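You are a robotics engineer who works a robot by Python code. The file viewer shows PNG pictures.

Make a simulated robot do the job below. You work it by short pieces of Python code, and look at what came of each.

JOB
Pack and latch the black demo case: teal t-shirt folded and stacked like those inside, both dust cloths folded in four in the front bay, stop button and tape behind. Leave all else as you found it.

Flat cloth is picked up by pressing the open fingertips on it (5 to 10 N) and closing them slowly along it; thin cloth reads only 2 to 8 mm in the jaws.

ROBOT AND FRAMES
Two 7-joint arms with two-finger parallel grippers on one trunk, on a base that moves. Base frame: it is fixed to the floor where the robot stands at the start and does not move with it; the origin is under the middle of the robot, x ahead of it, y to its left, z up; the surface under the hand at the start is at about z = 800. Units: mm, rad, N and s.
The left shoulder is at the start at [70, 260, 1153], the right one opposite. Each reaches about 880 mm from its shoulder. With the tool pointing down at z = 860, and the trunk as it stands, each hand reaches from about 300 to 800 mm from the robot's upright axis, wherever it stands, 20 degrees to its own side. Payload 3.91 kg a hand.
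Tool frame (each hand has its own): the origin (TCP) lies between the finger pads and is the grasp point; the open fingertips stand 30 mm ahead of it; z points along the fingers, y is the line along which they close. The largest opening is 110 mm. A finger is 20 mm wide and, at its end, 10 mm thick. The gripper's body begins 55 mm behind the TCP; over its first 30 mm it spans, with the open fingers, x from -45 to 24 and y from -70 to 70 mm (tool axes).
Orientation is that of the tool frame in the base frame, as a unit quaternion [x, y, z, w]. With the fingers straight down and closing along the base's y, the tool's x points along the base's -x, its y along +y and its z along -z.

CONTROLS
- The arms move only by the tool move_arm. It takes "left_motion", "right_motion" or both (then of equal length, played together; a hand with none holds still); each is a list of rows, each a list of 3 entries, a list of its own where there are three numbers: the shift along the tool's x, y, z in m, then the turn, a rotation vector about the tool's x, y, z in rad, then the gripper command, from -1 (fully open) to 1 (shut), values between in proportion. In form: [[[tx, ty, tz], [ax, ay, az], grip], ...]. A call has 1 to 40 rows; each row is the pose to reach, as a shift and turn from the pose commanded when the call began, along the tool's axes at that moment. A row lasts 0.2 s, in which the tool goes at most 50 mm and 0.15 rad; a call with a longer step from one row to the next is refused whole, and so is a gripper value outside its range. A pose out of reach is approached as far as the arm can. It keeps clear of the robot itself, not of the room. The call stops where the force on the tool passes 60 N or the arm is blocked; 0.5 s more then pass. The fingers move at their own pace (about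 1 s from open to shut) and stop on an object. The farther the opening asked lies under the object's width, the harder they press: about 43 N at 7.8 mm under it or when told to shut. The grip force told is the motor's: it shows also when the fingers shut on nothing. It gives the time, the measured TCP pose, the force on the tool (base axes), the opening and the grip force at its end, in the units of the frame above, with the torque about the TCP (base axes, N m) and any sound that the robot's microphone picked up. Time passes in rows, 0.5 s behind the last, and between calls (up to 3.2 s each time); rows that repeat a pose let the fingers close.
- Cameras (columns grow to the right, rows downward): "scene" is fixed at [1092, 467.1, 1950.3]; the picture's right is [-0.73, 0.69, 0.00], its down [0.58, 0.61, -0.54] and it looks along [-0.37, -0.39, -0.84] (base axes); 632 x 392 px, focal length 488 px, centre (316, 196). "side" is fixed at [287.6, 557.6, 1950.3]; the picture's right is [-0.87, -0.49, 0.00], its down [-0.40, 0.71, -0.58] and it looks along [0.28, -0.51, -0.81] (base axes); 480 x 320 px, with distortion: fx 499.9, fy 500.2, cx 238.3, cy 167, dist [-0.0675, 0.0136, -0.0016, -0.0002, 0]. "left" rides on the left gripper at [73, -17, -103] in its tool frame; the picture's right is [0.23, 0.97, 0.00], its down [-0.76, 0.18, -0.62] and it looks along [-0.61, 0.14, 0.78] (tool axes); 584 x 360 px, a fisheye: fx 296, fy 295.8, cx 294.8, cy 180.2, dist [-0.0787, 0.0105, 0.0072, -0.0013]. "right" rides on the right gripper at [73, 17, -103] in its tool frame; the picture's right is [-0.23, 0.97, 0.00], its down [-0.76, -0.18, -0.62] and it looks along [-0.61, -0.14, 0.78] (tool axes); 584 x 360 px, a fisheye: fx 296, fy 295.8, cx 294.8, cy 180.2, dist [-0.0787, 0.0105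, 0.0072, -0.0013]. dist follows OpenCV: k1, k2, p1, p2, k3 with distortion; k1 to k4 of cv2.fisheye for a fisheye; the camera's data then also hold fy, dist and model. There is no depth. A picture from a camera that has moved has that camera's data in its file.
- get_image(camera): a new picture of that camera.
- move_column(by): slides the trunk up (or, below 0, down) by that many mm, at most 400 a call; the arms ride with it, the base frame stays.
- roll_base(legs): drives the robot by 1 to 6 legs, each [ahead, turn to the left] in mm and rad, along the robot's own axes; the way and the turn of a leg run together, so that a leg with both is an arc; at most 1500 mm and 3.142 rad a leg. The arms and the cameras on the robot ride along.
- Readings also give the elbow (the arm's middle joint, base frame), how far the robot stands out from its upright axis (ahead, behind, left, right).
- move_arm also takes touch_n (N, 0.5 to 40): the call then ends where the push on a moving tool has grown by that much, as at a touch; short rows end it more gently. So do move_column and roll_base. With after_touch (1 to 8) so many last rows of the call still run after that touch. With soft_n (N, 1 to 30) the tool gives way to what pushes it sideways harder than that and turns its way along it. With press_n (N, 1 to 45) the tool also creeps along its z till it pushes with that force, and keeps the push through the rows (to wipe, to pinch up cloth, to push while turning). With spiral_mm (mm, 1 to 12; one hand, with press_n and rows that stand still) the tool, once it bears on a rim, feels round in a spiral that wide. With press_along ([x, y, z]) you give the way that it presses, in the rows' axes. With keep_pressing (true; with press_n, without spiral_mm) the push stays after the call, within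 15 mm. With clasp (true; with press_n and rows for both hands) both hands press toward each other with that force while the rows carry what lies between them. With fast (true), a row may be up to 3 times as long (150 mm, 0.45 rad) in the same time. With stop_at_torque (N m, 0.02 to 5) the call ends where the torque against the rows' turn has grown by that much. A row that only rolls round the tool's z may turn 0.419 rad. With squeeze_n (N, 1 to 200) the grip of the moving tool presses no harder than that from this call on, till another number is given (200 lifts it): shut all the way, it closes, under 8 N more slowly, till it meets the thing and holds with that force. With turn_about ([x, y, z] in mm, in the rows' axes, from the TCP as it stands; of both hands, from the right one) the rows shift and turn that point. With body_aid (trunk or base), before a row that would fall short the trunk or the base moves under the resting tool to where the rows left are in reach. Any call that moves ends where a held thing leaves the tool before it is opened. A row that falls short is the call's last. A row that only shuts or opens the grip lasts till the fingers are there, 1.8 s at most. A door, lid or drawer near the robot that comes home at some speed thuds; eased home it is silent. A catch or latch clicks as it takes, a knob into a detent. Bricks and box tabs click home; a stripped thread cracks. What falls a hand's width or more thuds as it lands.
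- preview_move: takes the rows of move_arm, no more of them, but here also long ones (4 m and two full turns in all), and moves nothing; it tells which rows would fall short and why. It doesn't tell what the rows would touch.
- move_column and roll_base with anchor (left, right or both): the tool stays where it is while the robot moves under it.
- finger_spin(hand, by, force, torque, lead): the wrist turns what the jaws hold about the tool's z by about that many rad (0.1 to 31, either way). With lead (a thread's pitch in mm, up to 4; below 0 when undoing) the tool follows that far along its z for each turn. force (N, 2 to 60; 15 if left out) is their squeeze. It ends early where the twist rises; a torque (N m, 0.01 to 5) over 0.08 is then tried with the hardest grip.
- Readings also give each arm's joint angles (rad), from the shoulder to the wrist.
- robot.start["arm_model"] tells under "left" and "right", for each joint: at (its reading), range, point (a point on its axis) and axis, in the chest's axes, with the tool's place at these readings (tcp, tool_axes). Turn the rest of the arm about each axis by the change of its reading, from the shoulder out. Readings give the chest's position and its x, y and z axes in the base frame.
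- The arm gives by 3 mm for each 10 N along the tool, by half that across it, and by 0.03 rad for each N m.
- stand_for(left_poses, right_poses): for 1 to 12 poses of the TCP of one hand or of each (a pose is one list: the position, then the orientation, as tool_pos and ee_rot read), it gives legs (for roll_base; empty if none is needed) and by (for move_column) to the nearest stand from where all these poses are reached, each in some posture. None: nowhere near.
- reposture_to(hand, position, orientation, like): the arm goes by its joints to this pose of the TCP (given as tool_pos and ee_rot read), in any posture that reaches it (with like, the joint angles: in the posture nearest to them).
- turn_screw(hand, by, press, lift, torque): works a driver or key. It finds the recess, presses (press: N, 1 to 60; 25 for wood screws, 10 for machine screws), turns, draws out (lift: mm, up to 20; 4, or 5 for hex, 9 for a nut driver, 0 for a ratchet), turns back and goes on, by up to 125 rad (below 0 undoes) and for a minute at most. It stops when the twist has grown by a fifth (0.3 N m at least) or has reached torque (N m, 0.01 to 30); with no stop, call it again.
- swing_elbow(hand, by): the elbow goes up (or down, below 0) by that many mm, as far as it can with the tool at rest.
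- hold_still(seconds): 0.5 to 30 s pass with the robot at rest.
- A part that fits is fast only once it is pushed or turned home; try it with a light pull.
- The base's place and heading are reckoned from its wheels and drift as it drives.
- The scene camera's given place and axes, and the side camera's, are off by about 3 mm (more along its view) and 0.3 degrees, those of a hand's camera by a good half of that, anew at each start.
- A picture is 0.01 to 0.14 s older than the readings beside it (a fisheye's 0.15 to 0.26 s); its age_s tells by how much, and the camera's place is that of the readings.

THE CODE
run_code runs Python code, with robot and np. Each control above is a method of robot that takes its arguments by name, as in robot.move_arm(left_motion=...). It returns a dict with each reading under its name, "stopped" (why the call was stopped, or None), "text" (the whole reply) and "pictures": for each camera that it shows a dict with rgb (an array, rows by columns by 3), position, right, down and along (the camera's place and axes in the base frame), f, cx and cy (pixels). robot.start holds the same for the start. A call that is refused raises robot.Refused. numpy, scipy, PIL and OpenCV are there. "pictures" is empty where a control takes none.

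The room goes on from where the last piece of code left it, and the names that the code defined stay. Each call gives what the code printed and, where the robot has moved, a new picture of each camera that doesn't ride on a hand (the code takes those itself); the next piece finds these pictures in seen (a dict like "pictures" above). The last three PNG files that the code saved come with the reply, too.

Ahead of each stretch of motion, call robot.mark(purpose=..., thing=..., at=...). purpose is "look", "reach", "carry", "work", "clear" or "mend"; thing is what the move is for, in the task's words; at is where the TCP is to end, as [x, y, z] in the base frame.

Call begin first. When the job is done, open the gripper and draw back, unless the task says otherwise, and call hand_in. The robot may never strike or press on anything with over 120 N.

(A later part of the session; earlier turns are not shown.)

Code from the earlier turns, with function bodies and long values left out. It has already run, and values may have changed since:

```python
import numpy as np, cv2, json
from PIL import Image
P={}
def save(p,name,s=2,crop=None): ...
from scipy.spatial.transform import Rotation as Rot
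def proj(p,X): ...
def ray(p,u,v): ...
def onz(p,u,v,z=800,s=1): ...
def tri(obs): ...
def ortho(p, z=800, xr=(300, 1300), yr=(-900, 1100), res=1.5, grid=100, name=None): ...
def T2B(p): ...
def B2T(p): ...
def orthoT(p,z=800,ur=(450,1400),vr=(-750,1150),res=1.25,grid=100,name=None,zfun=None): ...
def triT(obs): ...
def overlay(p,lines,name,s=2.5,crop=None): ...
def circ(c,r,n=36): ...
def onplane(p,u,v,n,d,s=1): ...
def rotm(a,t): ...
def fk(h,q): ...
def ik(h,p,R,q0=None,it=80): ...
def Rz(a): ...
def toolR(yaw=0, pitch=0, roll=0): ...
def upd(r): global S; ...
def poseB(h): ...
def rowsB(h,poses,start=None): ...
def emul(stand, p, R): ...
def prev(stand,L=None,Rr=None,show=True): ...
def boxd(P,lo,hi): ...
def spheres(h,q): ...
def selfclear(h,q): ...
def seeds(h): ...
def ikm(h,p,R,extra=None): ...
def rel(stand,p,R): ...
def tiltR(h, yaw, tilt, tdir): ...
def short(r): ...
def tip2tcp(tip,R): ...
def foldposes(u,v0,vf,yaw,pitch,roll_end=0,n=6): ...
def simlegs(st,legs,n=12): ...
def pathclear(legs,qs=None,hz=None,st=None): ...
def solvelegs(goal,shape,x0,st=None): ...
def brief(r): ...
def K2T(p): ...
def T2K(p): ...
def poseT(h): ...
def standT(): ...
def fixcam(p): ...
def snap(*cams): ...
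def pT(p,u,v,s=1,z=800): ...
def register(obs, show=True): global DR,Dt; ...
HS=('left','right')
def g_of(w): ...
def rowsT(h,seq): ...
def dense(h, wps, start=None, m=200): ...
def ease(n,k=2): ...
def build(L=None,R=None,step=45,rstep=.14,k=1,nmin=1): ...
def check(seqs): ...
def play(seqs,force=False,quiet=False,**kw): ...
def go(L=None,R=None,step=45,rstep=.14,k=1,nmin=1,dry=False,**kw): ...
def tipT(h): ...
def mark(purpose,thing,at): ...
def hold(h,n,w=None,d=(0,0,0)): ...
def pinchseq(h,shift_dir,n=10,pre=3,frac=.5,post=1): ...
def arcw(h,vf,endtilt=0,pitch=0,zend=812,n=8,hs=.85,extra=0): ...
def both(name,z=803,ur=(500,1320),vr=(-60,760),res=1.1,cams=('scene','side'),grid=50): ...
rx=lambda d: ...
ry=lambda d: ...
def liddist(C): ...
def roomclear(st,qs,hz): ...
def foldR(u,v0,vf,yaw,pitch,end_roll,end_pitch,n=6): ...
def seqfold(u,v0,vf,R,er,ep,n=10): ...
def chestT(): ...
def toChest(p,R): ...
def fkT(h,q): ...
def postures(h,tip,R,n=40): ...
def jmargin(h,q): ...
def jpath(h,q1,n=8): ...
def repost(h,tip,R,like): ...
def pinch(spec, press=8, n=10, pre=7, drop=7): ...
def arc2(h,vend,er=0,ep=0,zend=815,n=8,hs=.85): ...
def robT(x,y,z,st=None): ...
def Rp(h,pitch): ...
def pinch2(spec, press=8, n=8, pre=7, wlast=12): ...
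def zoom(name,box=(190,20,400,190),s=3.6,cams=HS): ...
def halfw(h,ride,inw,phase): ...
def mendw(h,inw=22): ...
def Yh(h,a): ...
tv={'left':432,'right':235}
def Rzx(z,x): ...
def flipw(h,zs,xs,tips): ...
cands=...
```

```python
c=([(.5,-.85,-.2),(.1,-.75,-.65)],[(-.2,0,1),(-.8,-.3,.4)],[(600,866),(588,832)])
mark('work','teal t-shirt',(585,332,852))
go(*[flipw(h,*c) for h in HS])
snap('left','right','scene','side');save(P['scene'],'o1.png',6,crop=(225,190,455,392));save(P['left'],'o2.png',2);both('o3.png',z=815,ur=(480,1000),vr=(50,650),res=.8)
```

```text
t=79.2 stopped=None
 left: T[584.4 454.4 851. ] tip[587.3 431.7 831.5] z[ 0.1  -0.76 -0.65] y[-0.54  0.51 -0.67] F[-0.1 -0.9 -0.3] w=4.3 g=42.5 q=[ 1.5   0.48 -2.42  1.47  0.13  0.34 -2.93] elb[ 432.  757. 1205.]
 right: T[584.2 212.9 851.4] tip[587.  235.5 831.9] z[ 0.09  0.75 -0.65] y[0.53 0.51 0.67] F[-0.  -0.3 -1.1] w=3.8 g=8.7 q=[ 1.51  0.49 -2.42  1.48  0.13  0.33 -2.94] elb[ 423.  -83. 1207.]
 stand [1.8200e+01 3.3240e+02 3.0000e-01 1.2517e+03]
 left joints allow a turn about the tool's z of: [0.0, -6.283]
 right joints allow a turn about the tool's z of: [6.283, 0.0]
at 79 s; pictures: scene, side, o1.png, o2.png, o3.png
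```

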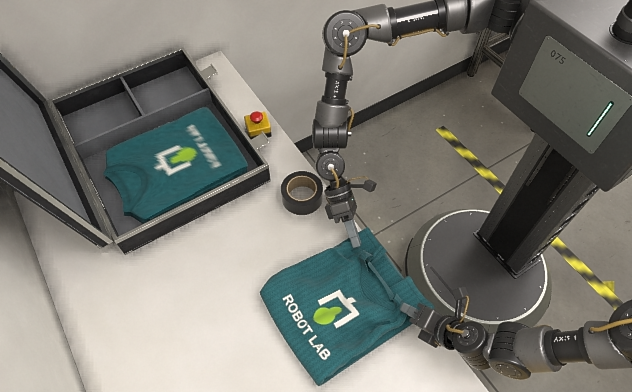

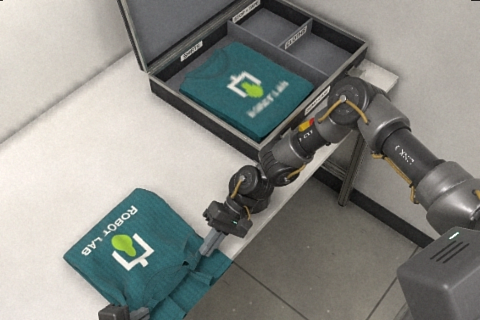

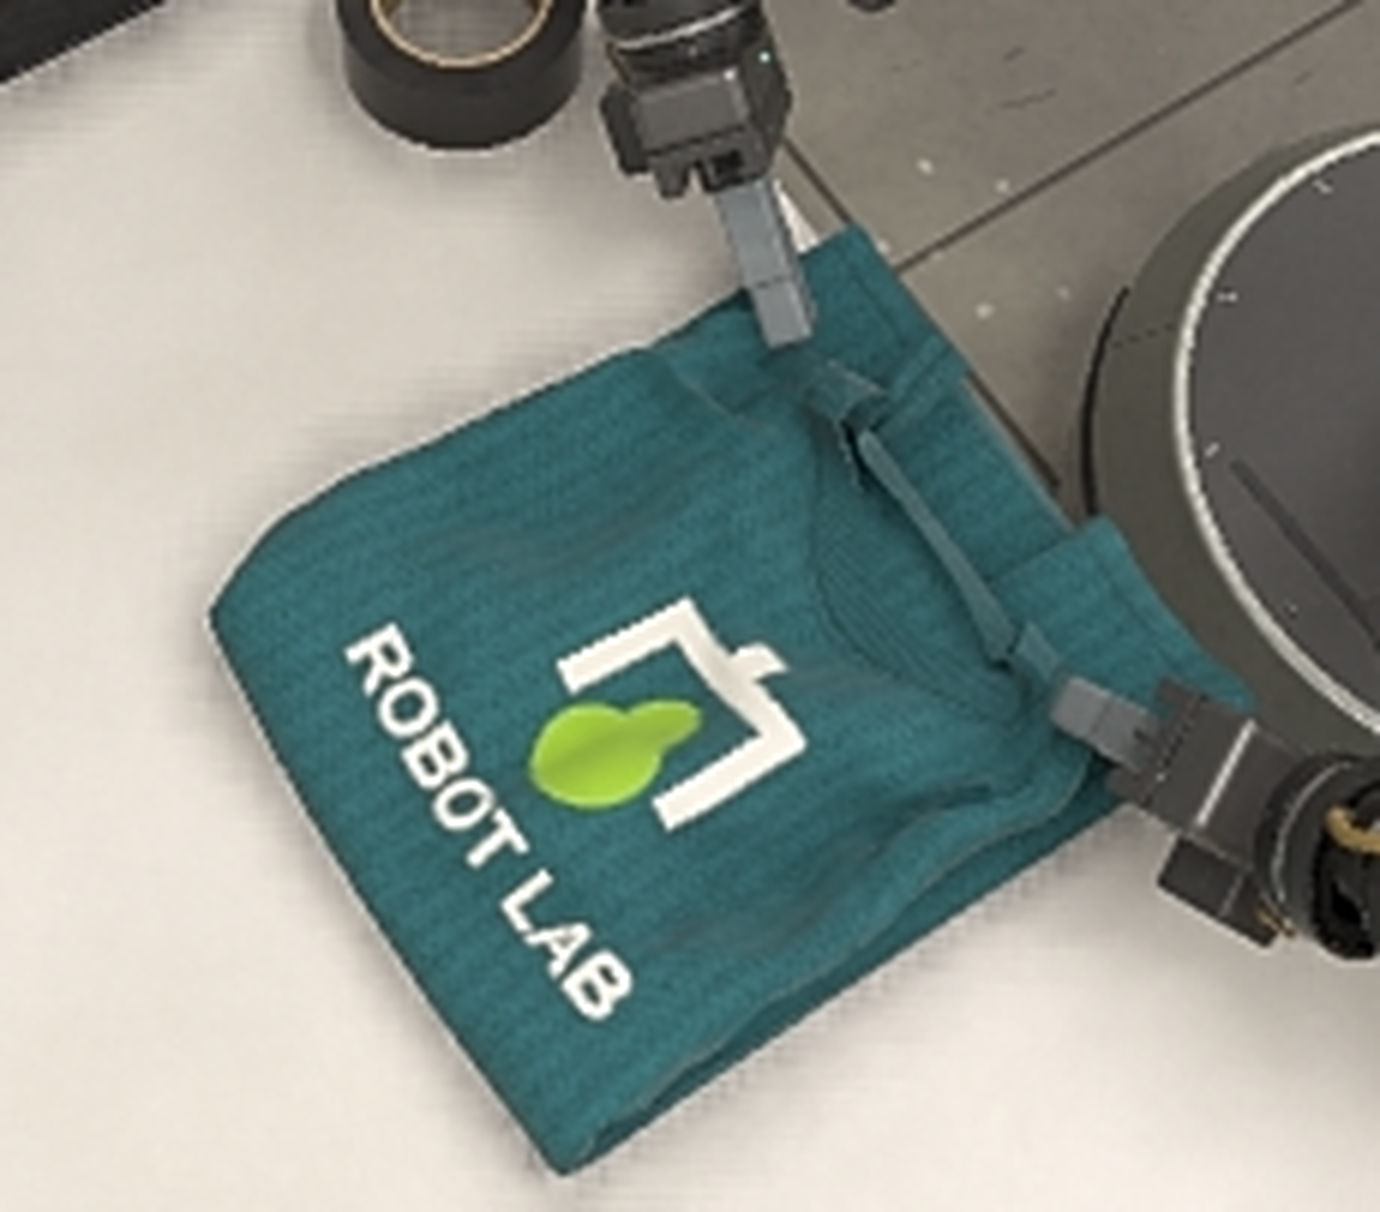

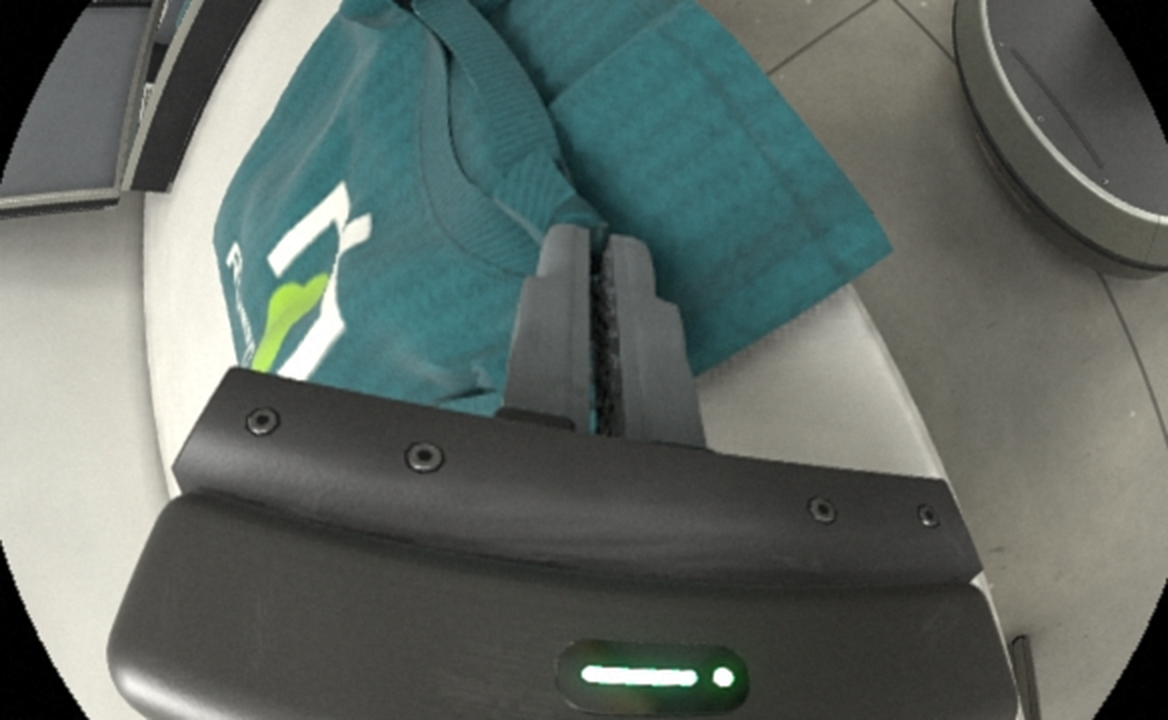

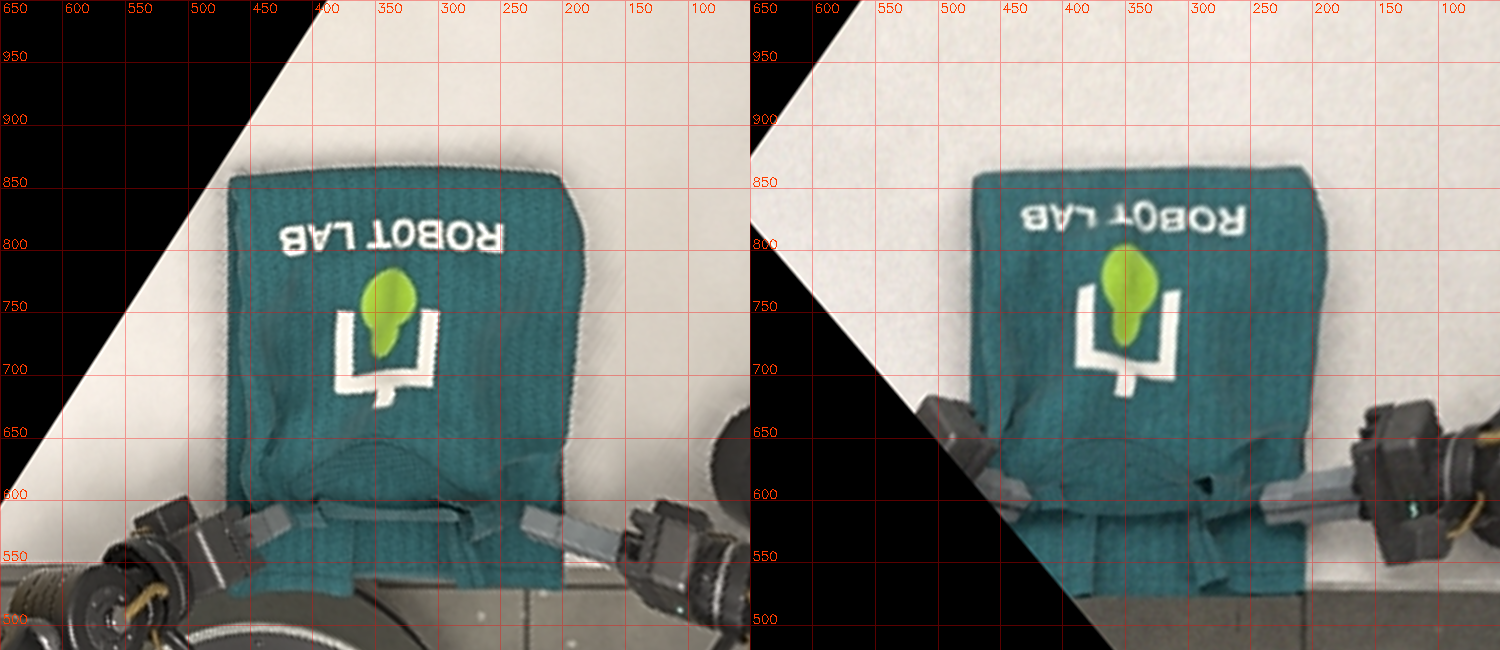

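```python
W={}
for h in HS:
    sg=1 if h=='left' else -1;t=tipT(h);_,R=poseT(h)
    W[h]=[(t+[-4,sg*3,-2],R,0,1),(t+[-5,sg*5,0],R,16,2),(t+[-5,sg*8,0],R,16,2),(t+[-5,sg*40,3],R,16,2),(t+[-5,sg*55,50],R,20,2)]
mark('clear','teal t-shirt',(580,332,900))
go(W['left'],W['right'],nmin=10,k=0)
snap('left','right','scene','side');save(P['scene'],'o1.png',6,crop=(225,190,455,392));
Image.fromarray(np.hstack([np.array(Image.fromarray(P[c]['rgb'][0:240,80:500]).resize((798,456),Image.LANCZOS)) for c in HS])).save('o2.png')
both('o3.png',z=815,ur=(480,1000),vr=(50,650),res=.8)
```

```text
t=82.4 stopped=None
 left: T[579.7 509.9 900.9] tip[582.6 487.2 881.5] z[ 0.1  -0.76 -0.65] y[-0.54  0.51 -0.67] F[-0.2 -0.7 -0.6] w=20.5 g=0.0 q=[ 1.62  0.64 -2.42  1.58  0.05  0.4  -2.98] elb[ 407.  809. 1245.]
 right: T[578.4 158.4 900.6] tip[581.2 181.  881.1] z[ 0.1   0.75 -0.65] y[0.53 0.51 0.67] F[ 0.5  0.2 -1. ] w=19.7 g=0.0 q=[ 1.61  0.66 -2.38  1.6   0.01  0.39 -3.  ] elb[ 395. -137. 1242.]
 stand [1.8300e+01 3.3270e+02 3.0000e-01 1.2514e+03]
 left joints allow a turn about the tool's z of: [0.0, -6.283]
 right joints allow a turn about the tool's z of: [6.283, 0.0]
at 82 s; pictures: scene, side, o1.png, o2.png, o3.png
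```

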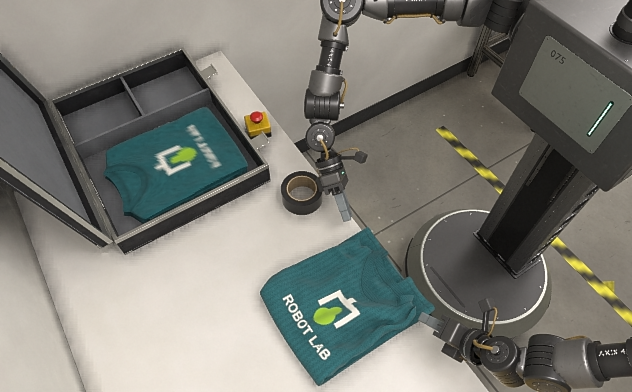

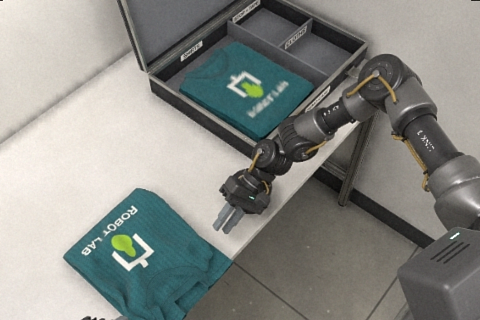

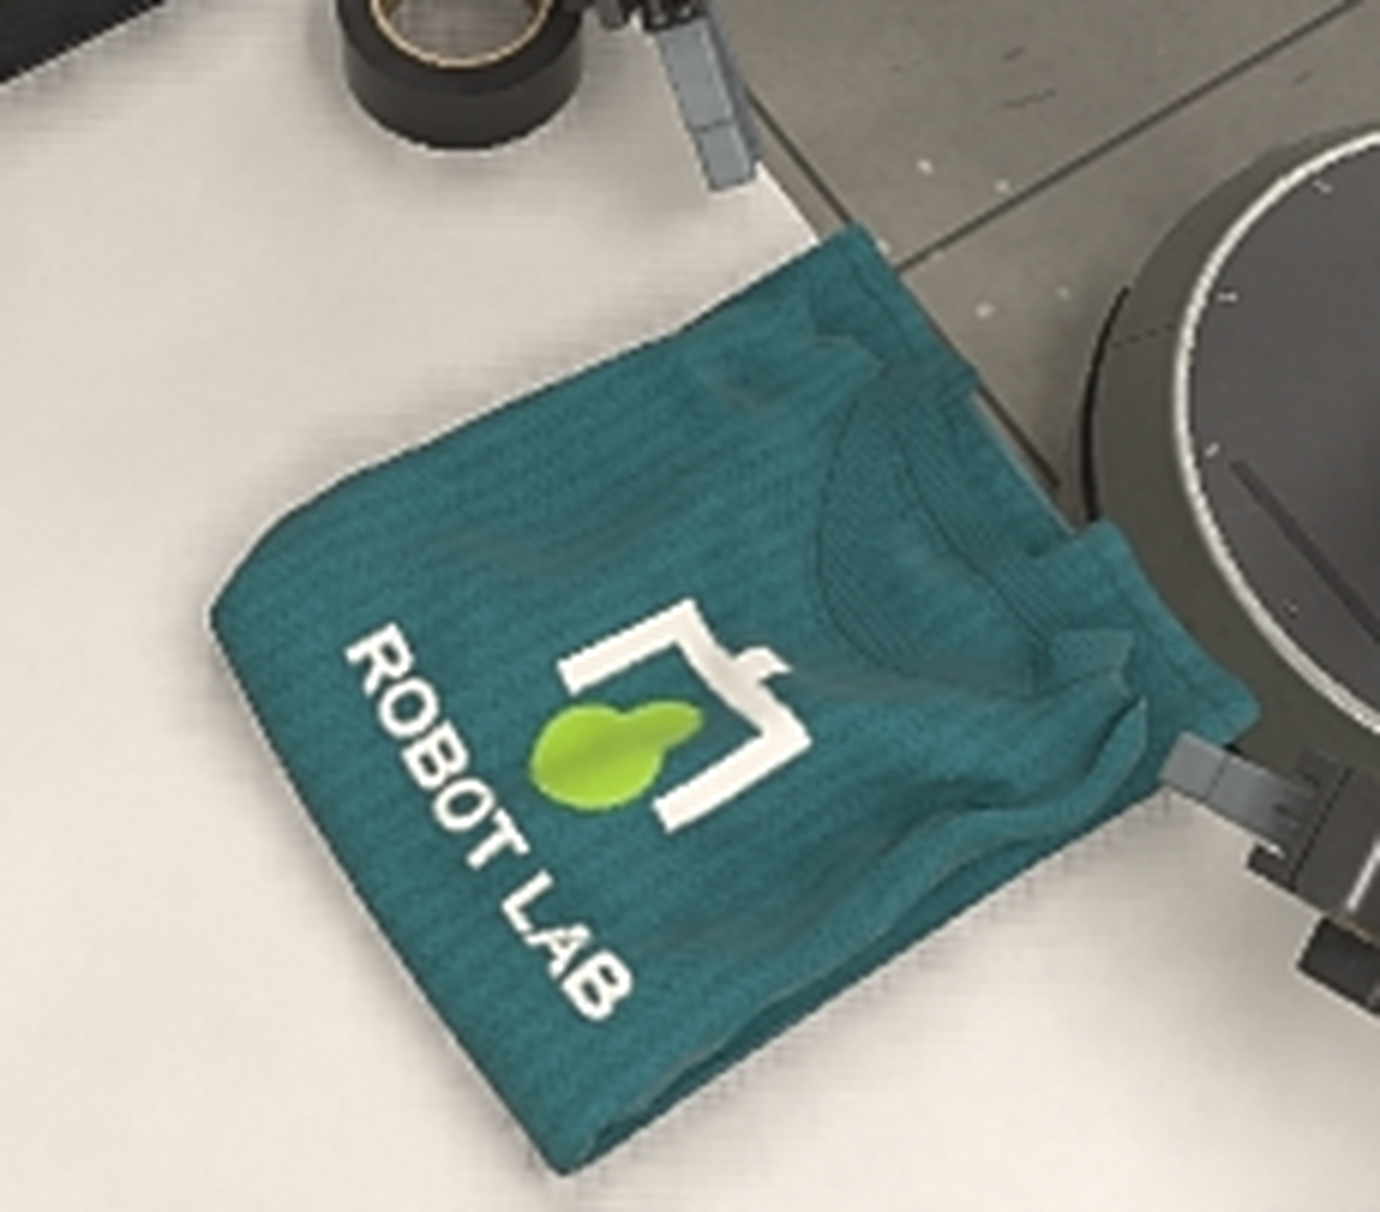

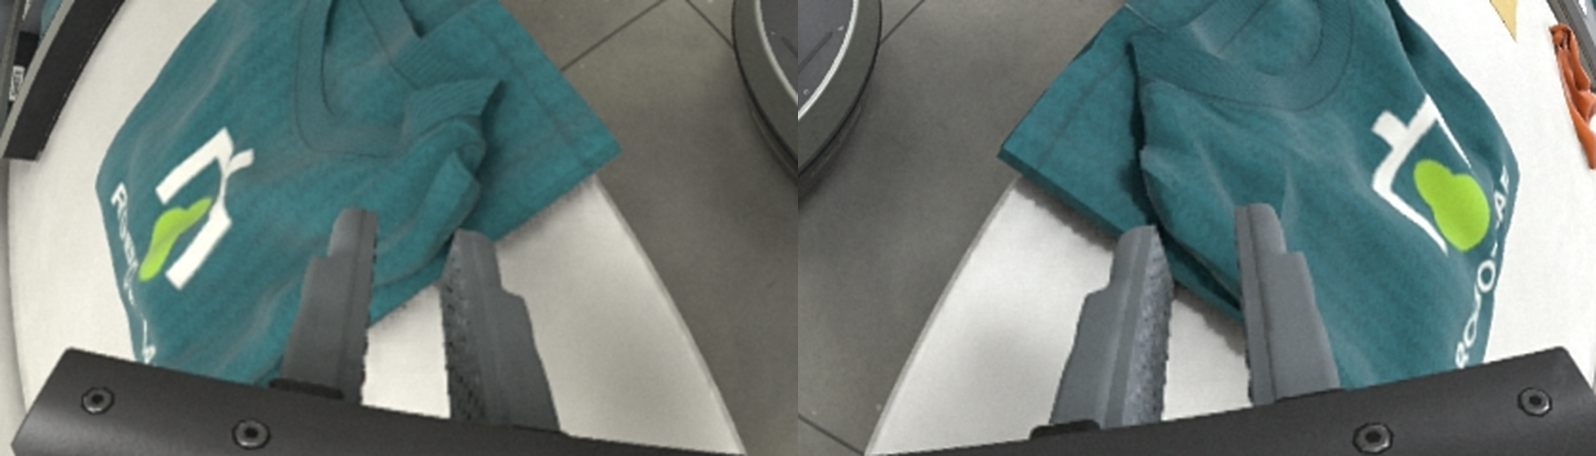

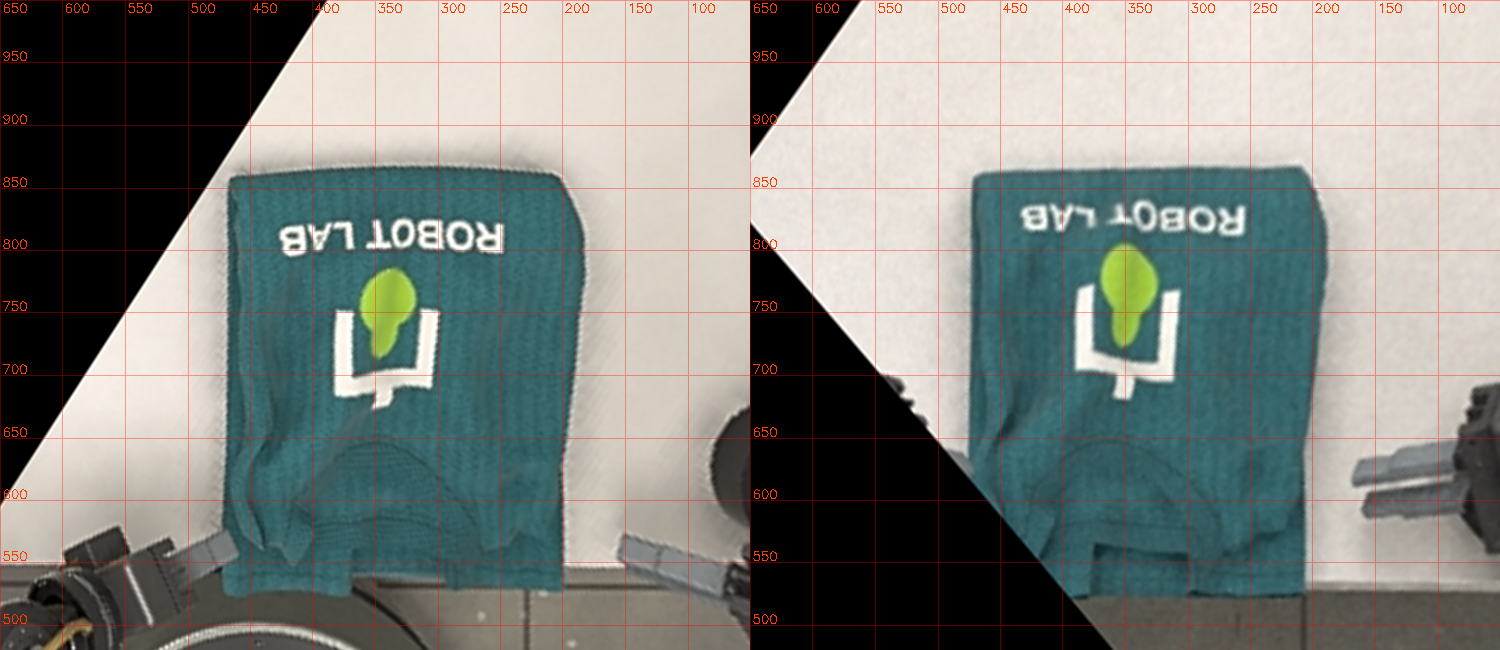

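```python
def dirv(a): return np.array([np.cos(np.radians(a)),np.sin(np.radians(a)),0])
C0=np.array([696,336,0.]);C1=np.array([752,335,0.]);SPIN=-115
def spinpose(h,f,z=810,rad=100):
    a=SPIN*f;c=C0+(C1-C0)*min(1,f*2.2);d=(180 if h=='left' else 0)+a
    return c+rad*dirv(d)+[0,0,z],toolR((0 if h=='left' else 180)+a)
def pairpose(h,c,cd,half,z,pitch=0,tilt=0):
    # c: middle of the pinch line, cd: the collar's direction
    sg=1 if h=='left' else -1
    R=Rz(np.radians(cd))@ry(pitch)@rx(-sg*tilt)@toolR(180 if h=='left' else 0)
    return np.array([c[0],c[1],z])+sg*half*dirv(cd+90),R
def pv(st,f):
    # f: hand -> list of (tip,R) in the table frame; starts with a detour that unwinds the wrists
    seq={}
    for h in HS:
        sg=1 if h=='left' else -1
        pre=[(robT(500,sg*200,980,st),toolR(st[2]-sg*a)) for a in (290,200,120)]
        seq[h]=[(tip2tcp(p,R),R) for p,R in pre+f(h)]
    t=short(prev(st,seq['left'],seq['right'],show=False));return t
import warnings
def pvs(st,f):
    try: return pv(st,f)
    except robot.Refused as e: return 'refused '+str(e)
for st in [(350,60,38,0),(330,60,38,0),(350,80,36,0)]:
    print(st,'spin',pvs(st,lambda h:[spinpose(h,0,880)]+[spinpose(h,f) for f in np.linspace(0,1,7)]))
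    pc=C1+100*dirv(65)
    print(st,'pick',pvs(st,lambda h:[pairpose(h,pc,65,112,860,0,7),pairpose(h,pc,65,112,806,0,7),pairpose(h,pc,65,92,806,0,7),pairpose(h,pc-60*dirv(65),65,92,900,5,7),pairpose(h,pc-110*dirv(65),62,92,1030,10,7)]))
```

```text
(350, 60, 38, 0) spin left hand would fall short: row 3, 4, 5, 6, 7, 8, 9, 10, 11 (row 3: joint 3, 7 at its end (1 is at the shoulder); short by 1.0 mm and 2.496 rad | right hand would fall short: row 3, 4, 5, 6, 7, 8, 9, 10, 11 (row 3: joint 3, 7 at its end (1 is at the shoulder); short by 1.0 mm and 2.496 rad
(350, 60, 38, 0) pick left hand would fall short: row 3, 4 (row 3: joint 3, 7 at its end (1 is at the shoulder); short by 1.0 mm and 2.496 rad | right hand would fall short: row 3, 4, 5, 6, 7, 8 (row 3: joint 3, 7 at its end (1 is at the shoulder); short by 1.0 mm and 2.496 rad
(330, 60, 38, 0) spin left hand would fall short: row 3, 4, 5, 6, 7, 8, 9, 10, 11 (row 3: joint 3, 7 at its end (1 is at the shoulder); short by 1.0 mm and 2.496 rad | right hand would fall short: row 3, 4, 5, 6, 7, 8, 9, 10, 11 (row 3: joint 3, 7 at its end (1 is at the shoulder); short by 1.0 mm and 2.496 rad
(330, 60, 38, 0) pick left hand would fall short: row 3, 4 (row 3: joint 3, 7 at its end (1 is at the shoulder); short by 1.0 mm and 2.496 rad | right hand would fall short: row 3, 4, 5, 6, 7, 8 (row 3: joint 3, 7 at its end (1 is at the shoulder); short by 1.0 mm and 2.496 rad
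(350, 80, 36, 0) spin left hand would fall short: row 3, 4, 5, 6, 7, 8, 9, 10, 11 (row 3: joint 3, 7 at its end (1 is at the shoulder); short by 1.0 mm and 2.496 rad | right hand would fall short: row 3, 4, 5, 6, 7, 8, 9, 10, 11 (row 3: joint 3, 7 at its end (1 is at the shoulder); short by 1.0 mm and 2.496 rad
(350, 80, 36, 0) pick left hand would fall short: row 3, 4 (row 3: joint 3, 7 at its end (1 is at the shoulder); short by 1.0 mm and 2.496 rad | right hand would fall short: row 3, 4, 5, 6, 7, 8 (row 3: joint 3, 7 at its end (1 is at the shoulder); short by 1.0 mm and 2.496 rad
at 82 s; pictures: scene, side
```

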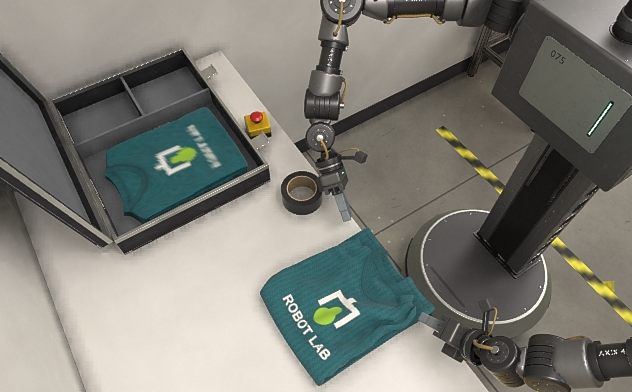

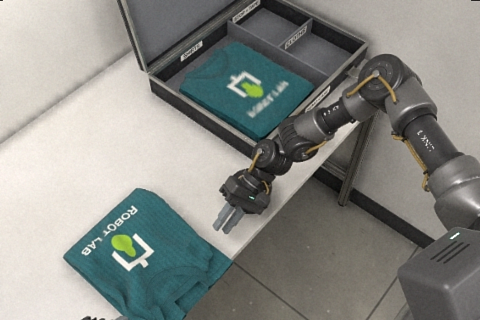

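```python
def unwrap(rows):
    pr=np.zeros(3)
    for r in rows:
        v=np.array(r[1]);n=np.linalg.norm(v)
        if n>1e-6:
            c=[v,v-2*np.pi*v/n];v=min(c,key=lambda x:np.linalg.norm(x-pr))
        r[1]=[float(x) for x in v];pr=v
    return rows
def rowsB(h,poses,start=None):
    p0,Ra=start if start is not None else poseB(h)
    return unwrap([[list(map(float,Ra.T@(np.asarray(p)-p0)/1000)),list(map(float,Rot.from_matrix(Ra.T@R).as_rotvec())),float(g)] for p,R,g in poses])
def rowsT(h,seq):
    p0,Ra=poseT(h)
    return unwrap([[list(map(float,Ra.T@(np.asarray(p)-p0)/1000)),list(map(float,Rot.from_matrix(Ra.T@R).as_rotvec())),g_of(w)] for p,R,w in seq])
st=standT()
Lw=[(robT(520,175,930),rx(-15)@toolR(st[2]-290),60),(robT(480,150,965),toolR(st[2]-180),110)]
Rw=[(robT(530,-175,930),rx(15)@toolR(st[2]+290),60),(robT(520,-170,965),toolR(st[2]+190),110)]
go(Lw,Rw,dry=True)
qs={'left':ikm('left',np.array([480,150,995-1252]),toolR(-180))[0],'right':ikm('right',np.array([520,-170,995-1252]),toolR(190))[0]}
for g in [(350,60,38),(340,75,37)]:
    legs=solvelegs(g,lambda x:[[80,x[1]],[x[0],0],[60,x[2]]],[300,-.8,1.4]);print(legs,pathclear(legs,qs))
```

```text
21 every row is in reach
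[[80.0, -0.8555], [313.5, 0.0], [60.0, 1.514]] (array([350.,  60.,  38.]), {'wallR': 80, 'wallB': 304, 'lid': 162, 'col': 182, 'legs': 389})
[[80.0, -0.8481], [295.4, 0.0], [60.0, 1.4892]] (array([340.,  75.,  37.]), {'wallR': 95, 'wallB': 313, 'lid': 175, 'col': 194, 'legs': 406})
at 82 s; pictures: scene, side
```

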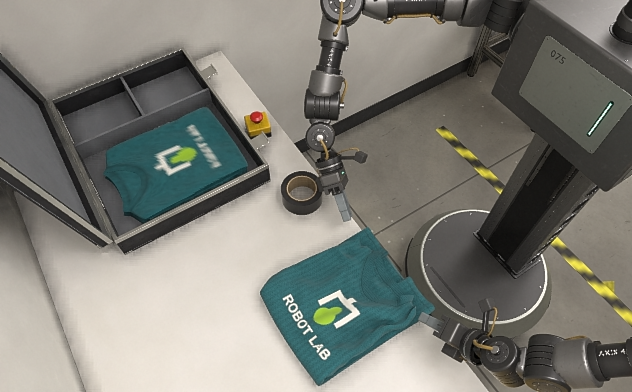

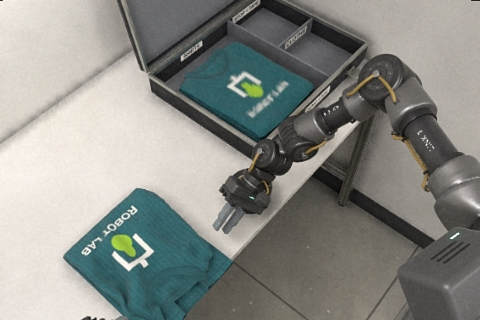

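```python
mark('reach','teal t-shirt',(500,332,995))
go(Lw,Rw)
def pv(st,f):
    seq={h:[(tip2tcp(p,R),R) for p,R in f(h)] for h in HS}
    return short(prev(st,seq['left'],seq['right'],show=False))
def viaL(h,st): return [(robT(470,150 if h=='left' else -170,930,st),toolR(st[2]+(-100 if h=='left' else 120)))]
for st in [(350,60,38,0),(330,60,38,0),(350,80,36,0)]:
    print(st,'spin',pvs(st,lambda h:viaL(h,st)+[spinpose(h,0,880)]+[spinpose(h,f) for f in np.linspace(0,1,7)]))
    pc=C1+100*dirv(65)
    print(st,'pick',pvs(st,lambda h:viaL(h,st)+[pairpose(h,pc,65,112,860,0,7),pairpose(h,pc,65,112,806,0,7),pairpose(h,pc,65,92,806,0,7),pairpose(h,pc-60*dirv(65),65,92,900,5,7),pairpose(h,pc-110*dirv(65),62,92,1030,10,7)]))
    for hd in (-22,-27):
        s2=(st[0],st[1],hd,170)
        print(s2,'lay',pvs(s2,lambda h:[(robT(470,150 if h=='left' else -170,1100,s2),toolR(hd+(-160 if h=='left' else 100)))]+[pairpose(h,(uu,-265),0,92,zz,pp,7) for uu,zz,pp in [(740,1200,10),(700,1150,10),(780,1060,15),(880,960,22),(1000,850,28)]]))
```

```text
t=87.3 stopped=None
 left: T[497.3 484.4 995.7] tip[497.3 484.4 965.7] z[ 0.  0. -1.] y[ 0. -1.  0.] F[ 0.1  0.1 -0.2] w=108.3 g=0.0 q=[ 1.88  0.34 -2.02  1.94 -1.15  0.15 -0.01] elb[ 441.  700. 1352.]
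 right: T[539.3 165.  994.9] tip[539.5 164.9 964.9] z[ 0. -0. -1.] y[ 0.18 -0.98  0.  ] F[-0.1  0.1  0.2] w=107.7 g=0.1 q=[ 1.84  0.38 -1.98  1.78 -1.22  0.17 -0.36] elb[ 437.  -34. 1335.]
 stand [1.8100e+01 3.3250e+02 3.0000e-01 1.2523e+03]
 left joints allow a turn about the tool's z of: [3.142, -2.967]
 right joints allow a turn about the tool's z of: [3.316, -2.793]
(350, 60, 38, 0) spin every row is in reach
(350, 60, 38, 0) pick every row is in reach
(350, 60, -22, 170) lay left hand would fall short: row 6 (row 6: joint 2, 3 at its end (1 is at the shoulder); short by 11.0 mm and 0.0 rad | right hand would fall short: row 6 (row 6: joint 3 at its end (1 is at the shoulder); short by 28.0 mm and 0.017 rad
(350, 60, -27, 170) lay right hand would fall short: row 6 (row 6: joint 3 at its end (1 is at the shoulder); short by 52.0 mm and 0.035 rad
(330, 60, 38, 0) spin every row is in reach
(330, 60, 38, 0) pick every row is in reach
(330, 60, -22, 170) lay left hand would fall short: row 6 (row 6: the arm is stretched; short by 9.0 mm and 0.0 rad | right hand would fall short: row 6 (row 6: joint 3 at its end (1 is at the shoulder); short by 47.0 mm and 0.035 rad
(330, 60, -27, 170) lay right hand would fall short: row 6 (row 6: joint 3 at its end (1 is at the shoulder); short by 71.0 mm and 0.052 rad
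(350, 80, 36, 0) spin every row is in reach
(350, 80, 36, 0) pick every row is in reach
(350, 80, -22, 170) lay left hand would fall short: row 6 (row 6: the arm is stretched; short by 10.0 mm and 0.0 rad | right hand would fall short: row 6 (row 6: the arm is stretched; short by 36.0 mm and 0.017 rad
(350, 80, -27, 170) lay right hand would fall short: row 6 (row 6: joint 3 at its end (1 is at the shoulder); short by 58.0 mm and 0.052 rad
at 87 s; pictures: scene, side
```

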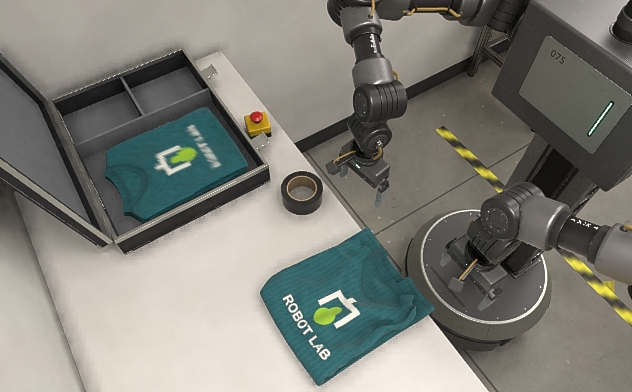

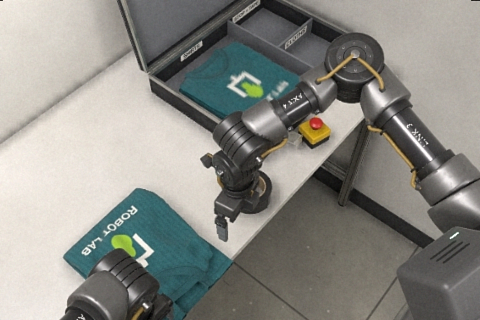

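```python
legs=solvelegs((360,62,38),lambda x:[[80,x[1]],[x[0],0],[60,x[2]]],[300,-.8,1.4]);print(legs,pathclear(legs))
mark('reach','teal t-shirt',(696,336,995))
r=upd(robot.roll_base(legs=legs));brief(r)
snap('left','right','scene','side');save(P['left'],'o1.png',2);save(P['right'],'o2.png',2);both('o3.png',z=805,cams=('left','right'),ur=(480,1130),vr=(-200,650))
```

```text
[[80.0, -0.8318], [319.3, 0.0], [60.0, 1.4903]] (array([360.,  62.,  38.]), {'wallR': 80, 'wallB': 294, 'lid': 154, 'col': 172, 'legs': 387})
t=95.4 stopped=None
 left: T[641.2 479.3 995.5] tip[641.1 479.3 965.5] z[-0.  0. -1.] y[ 0.62 -0.79 -0.  ] F[-0.1 -0.1 -0.1] w=108.3 g=0.0 q=[ 1.88  0.34 -2.02  1.94 -1.15  0.15 -0.01] elb[ 467.  614. 1352.]
 right: T[870.9 253.3 995.1] tip[871.  253.4 965.1] z[ 0.01  0.   -1.  ] y[ 0.75 -0.67  0.  ] F[-0.2  0.1 -0.1] w=107.7 g=0.0 q=[ 1.85  0.37 -2.01  1.79 -1.19  0.18 -0.35] elb[ 913.   34. 1340.]
 stand [ 357.4   64.1   38.3 1252.2]
at 95 s; pictures: scene, side, o1.png, o2.png, o3.png
```

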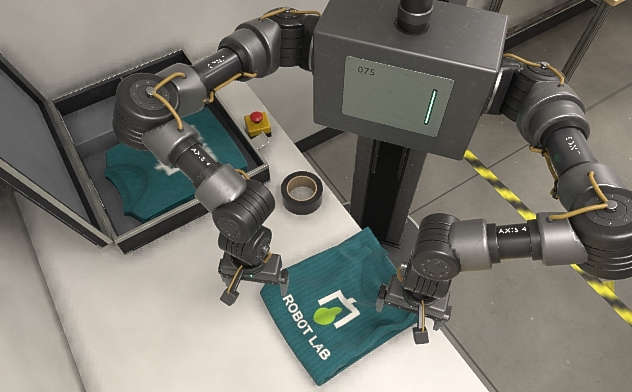

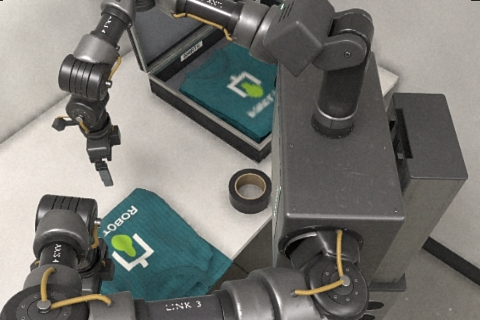

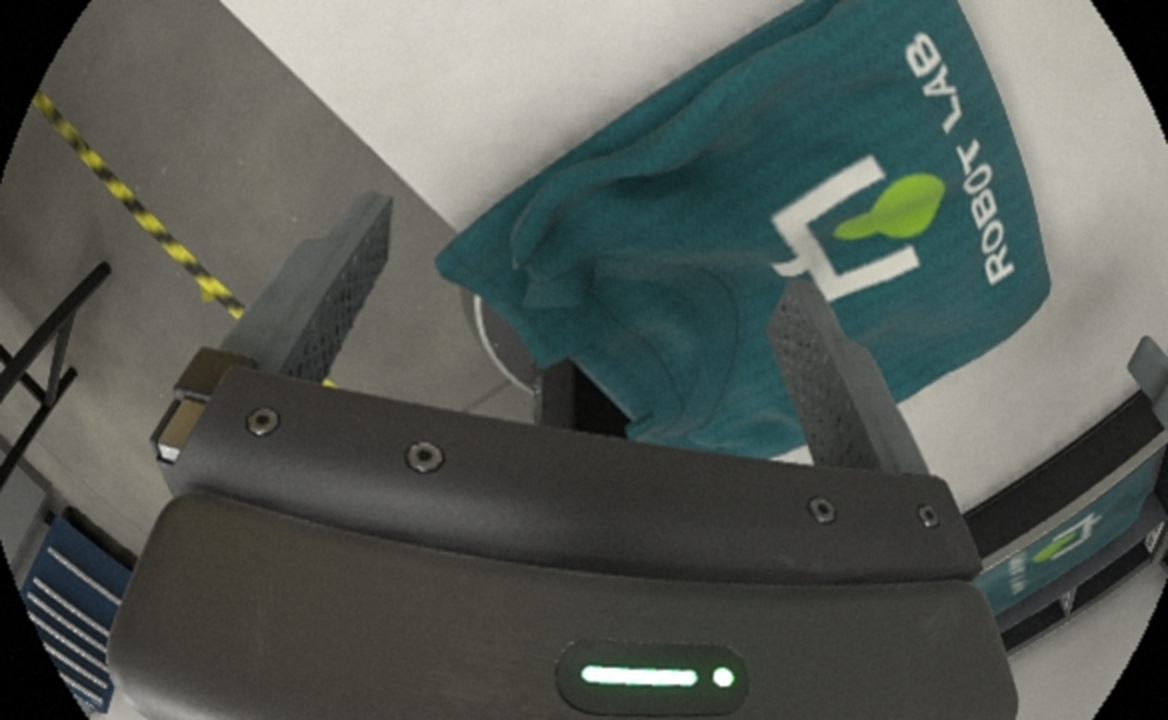

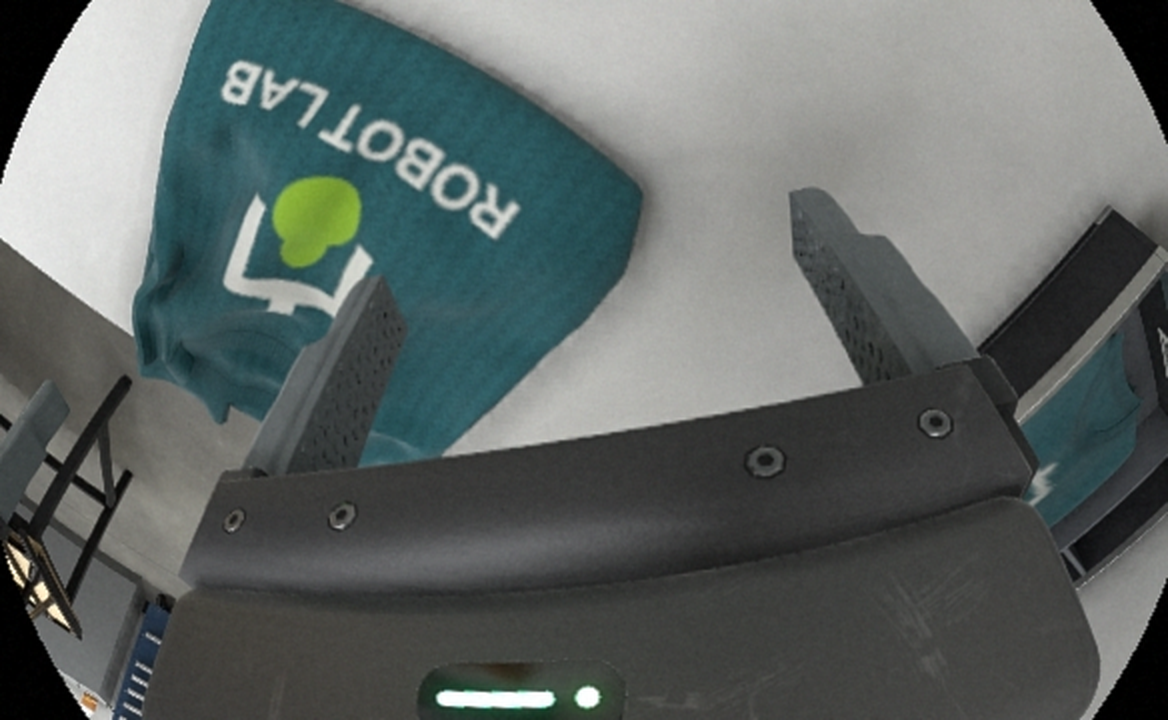

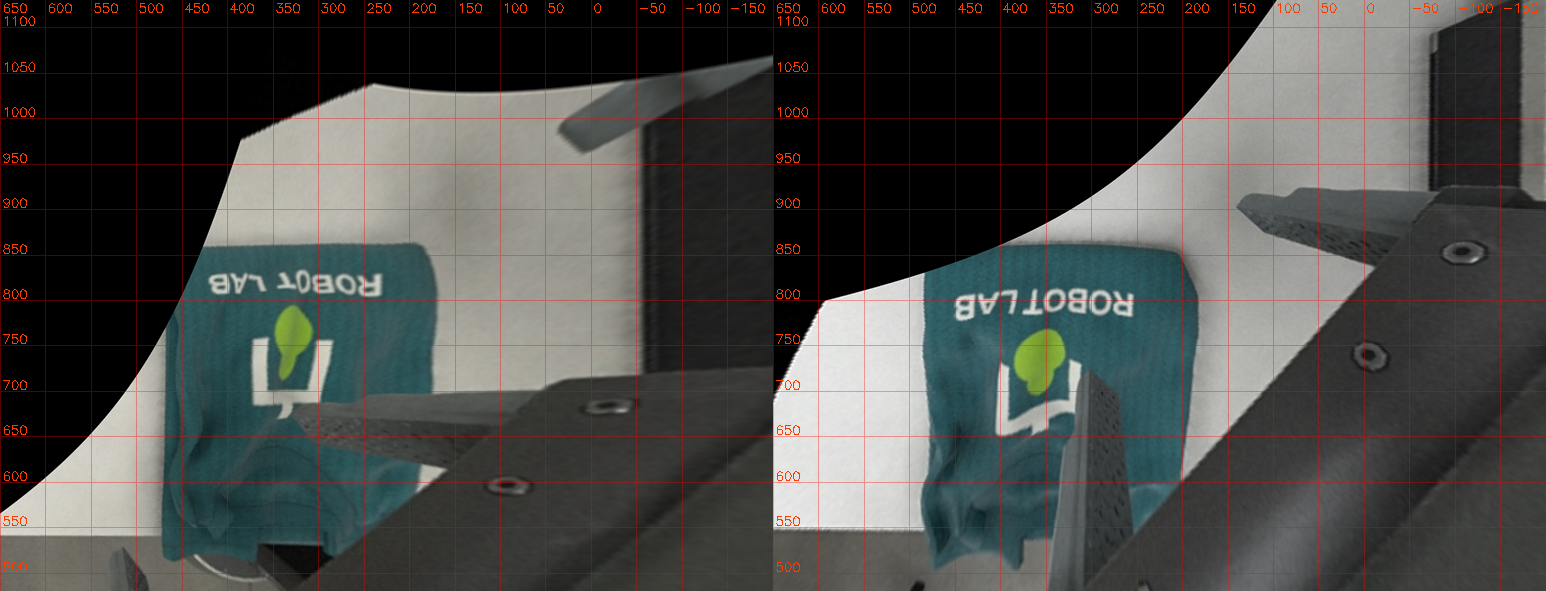

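```python
C0=np.array([706,336,0.]);C1=np.array([762,335,0.])
Lw=[((615,400,915),toolR(-70),108),((608,336,850),toolR(-5),108),((606,336,828),toolR(0),108)]
Rw=[((830,290,925),toolR(205),108),((807,336,865),toolR(182),108),((806,336,835),toolR(180),108)]
mark('reach','teal t-shirt',(606,336,850))
go(Lw,Rw)
s={'left':hold('left',10,d=(0,0,-5)),'right':hold('right',10,d=(0,0,-8))}
play(s,press_n=4)
snap('left','right','scene','side');save(P['scene'],'o1.png',6,crop=(225,190,455,392));zoom('o2.png',(60,0,520,240),1.7)
```

```text
t=100.1 stopped=None
 left: T[605.6 335.9 857.9] tip[605.5 335.9 827.9] z[-0. -0. -1.] y[-0.  1. -0.] F[0.1 0.  0. ] w=108.3 g=0.2 q=[ 1.48  0.08 -1.97  2.02 -1.24 -0.26  2.82] elb[ 547.  549. 1204.]
 right: T[807.  335.8 865.6] tip[807.2 335.8 835.6] z[ 0.01  0.   -1.  ] y[ 0. -1. -0.] F[0.1 0.1 0. ] w=107.7 g=0.0 q=[ 1.54  0.09 -1.98  1.47 -1.16  0.    0.48] elb[ 871.  132. 1227.]
 stand [ 357.2   64.9   38.3 1251.9]
 left joints allow a turn about the tool's z of: [5.934, -0.175]
 right joints allow a turn about the tool's z of: [2.618, -3.665]
t=102.6 stopped=None
 left: T[606.2 336.4 841.8] tip[606.2 336.4 811.8] z[-0. -0. -1.] y[-0.  1. -0.] F[ 0.2 -0.2  0.9] w=108.3 g=0.0 q=[ 1.44  0.08 -1.99  1.98 -1.22 -0.29  2.79] elb[ 545.  549. 1191.]
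 right: T[807.1 336.  845.7] tip[807.2 336.  815.7] z[ 0.  0. -1.] y[ 0. -1. -0.] F[-0.2 -0.1  1.4] w=107.7 g=0.1 q=[ 1.5   0.08 -2.    1.43 -1.13 -0.01  0.45] elb[ 867.  134. 1213.]
 stand [ 357.1   64.7   38.3 1251.9]
 left_mean force: [0.14, -0.09, 0.34]
 right_mean force: [-0.14, 0.09, 0.61]
 left joints allow a turn about the tool's z of: [5.934, -0.175]
 right joints allow a turn about the tool's z of: [2.618, -3.665]
at 103 s; pictures: scene, side, o1.png, o2.png
```

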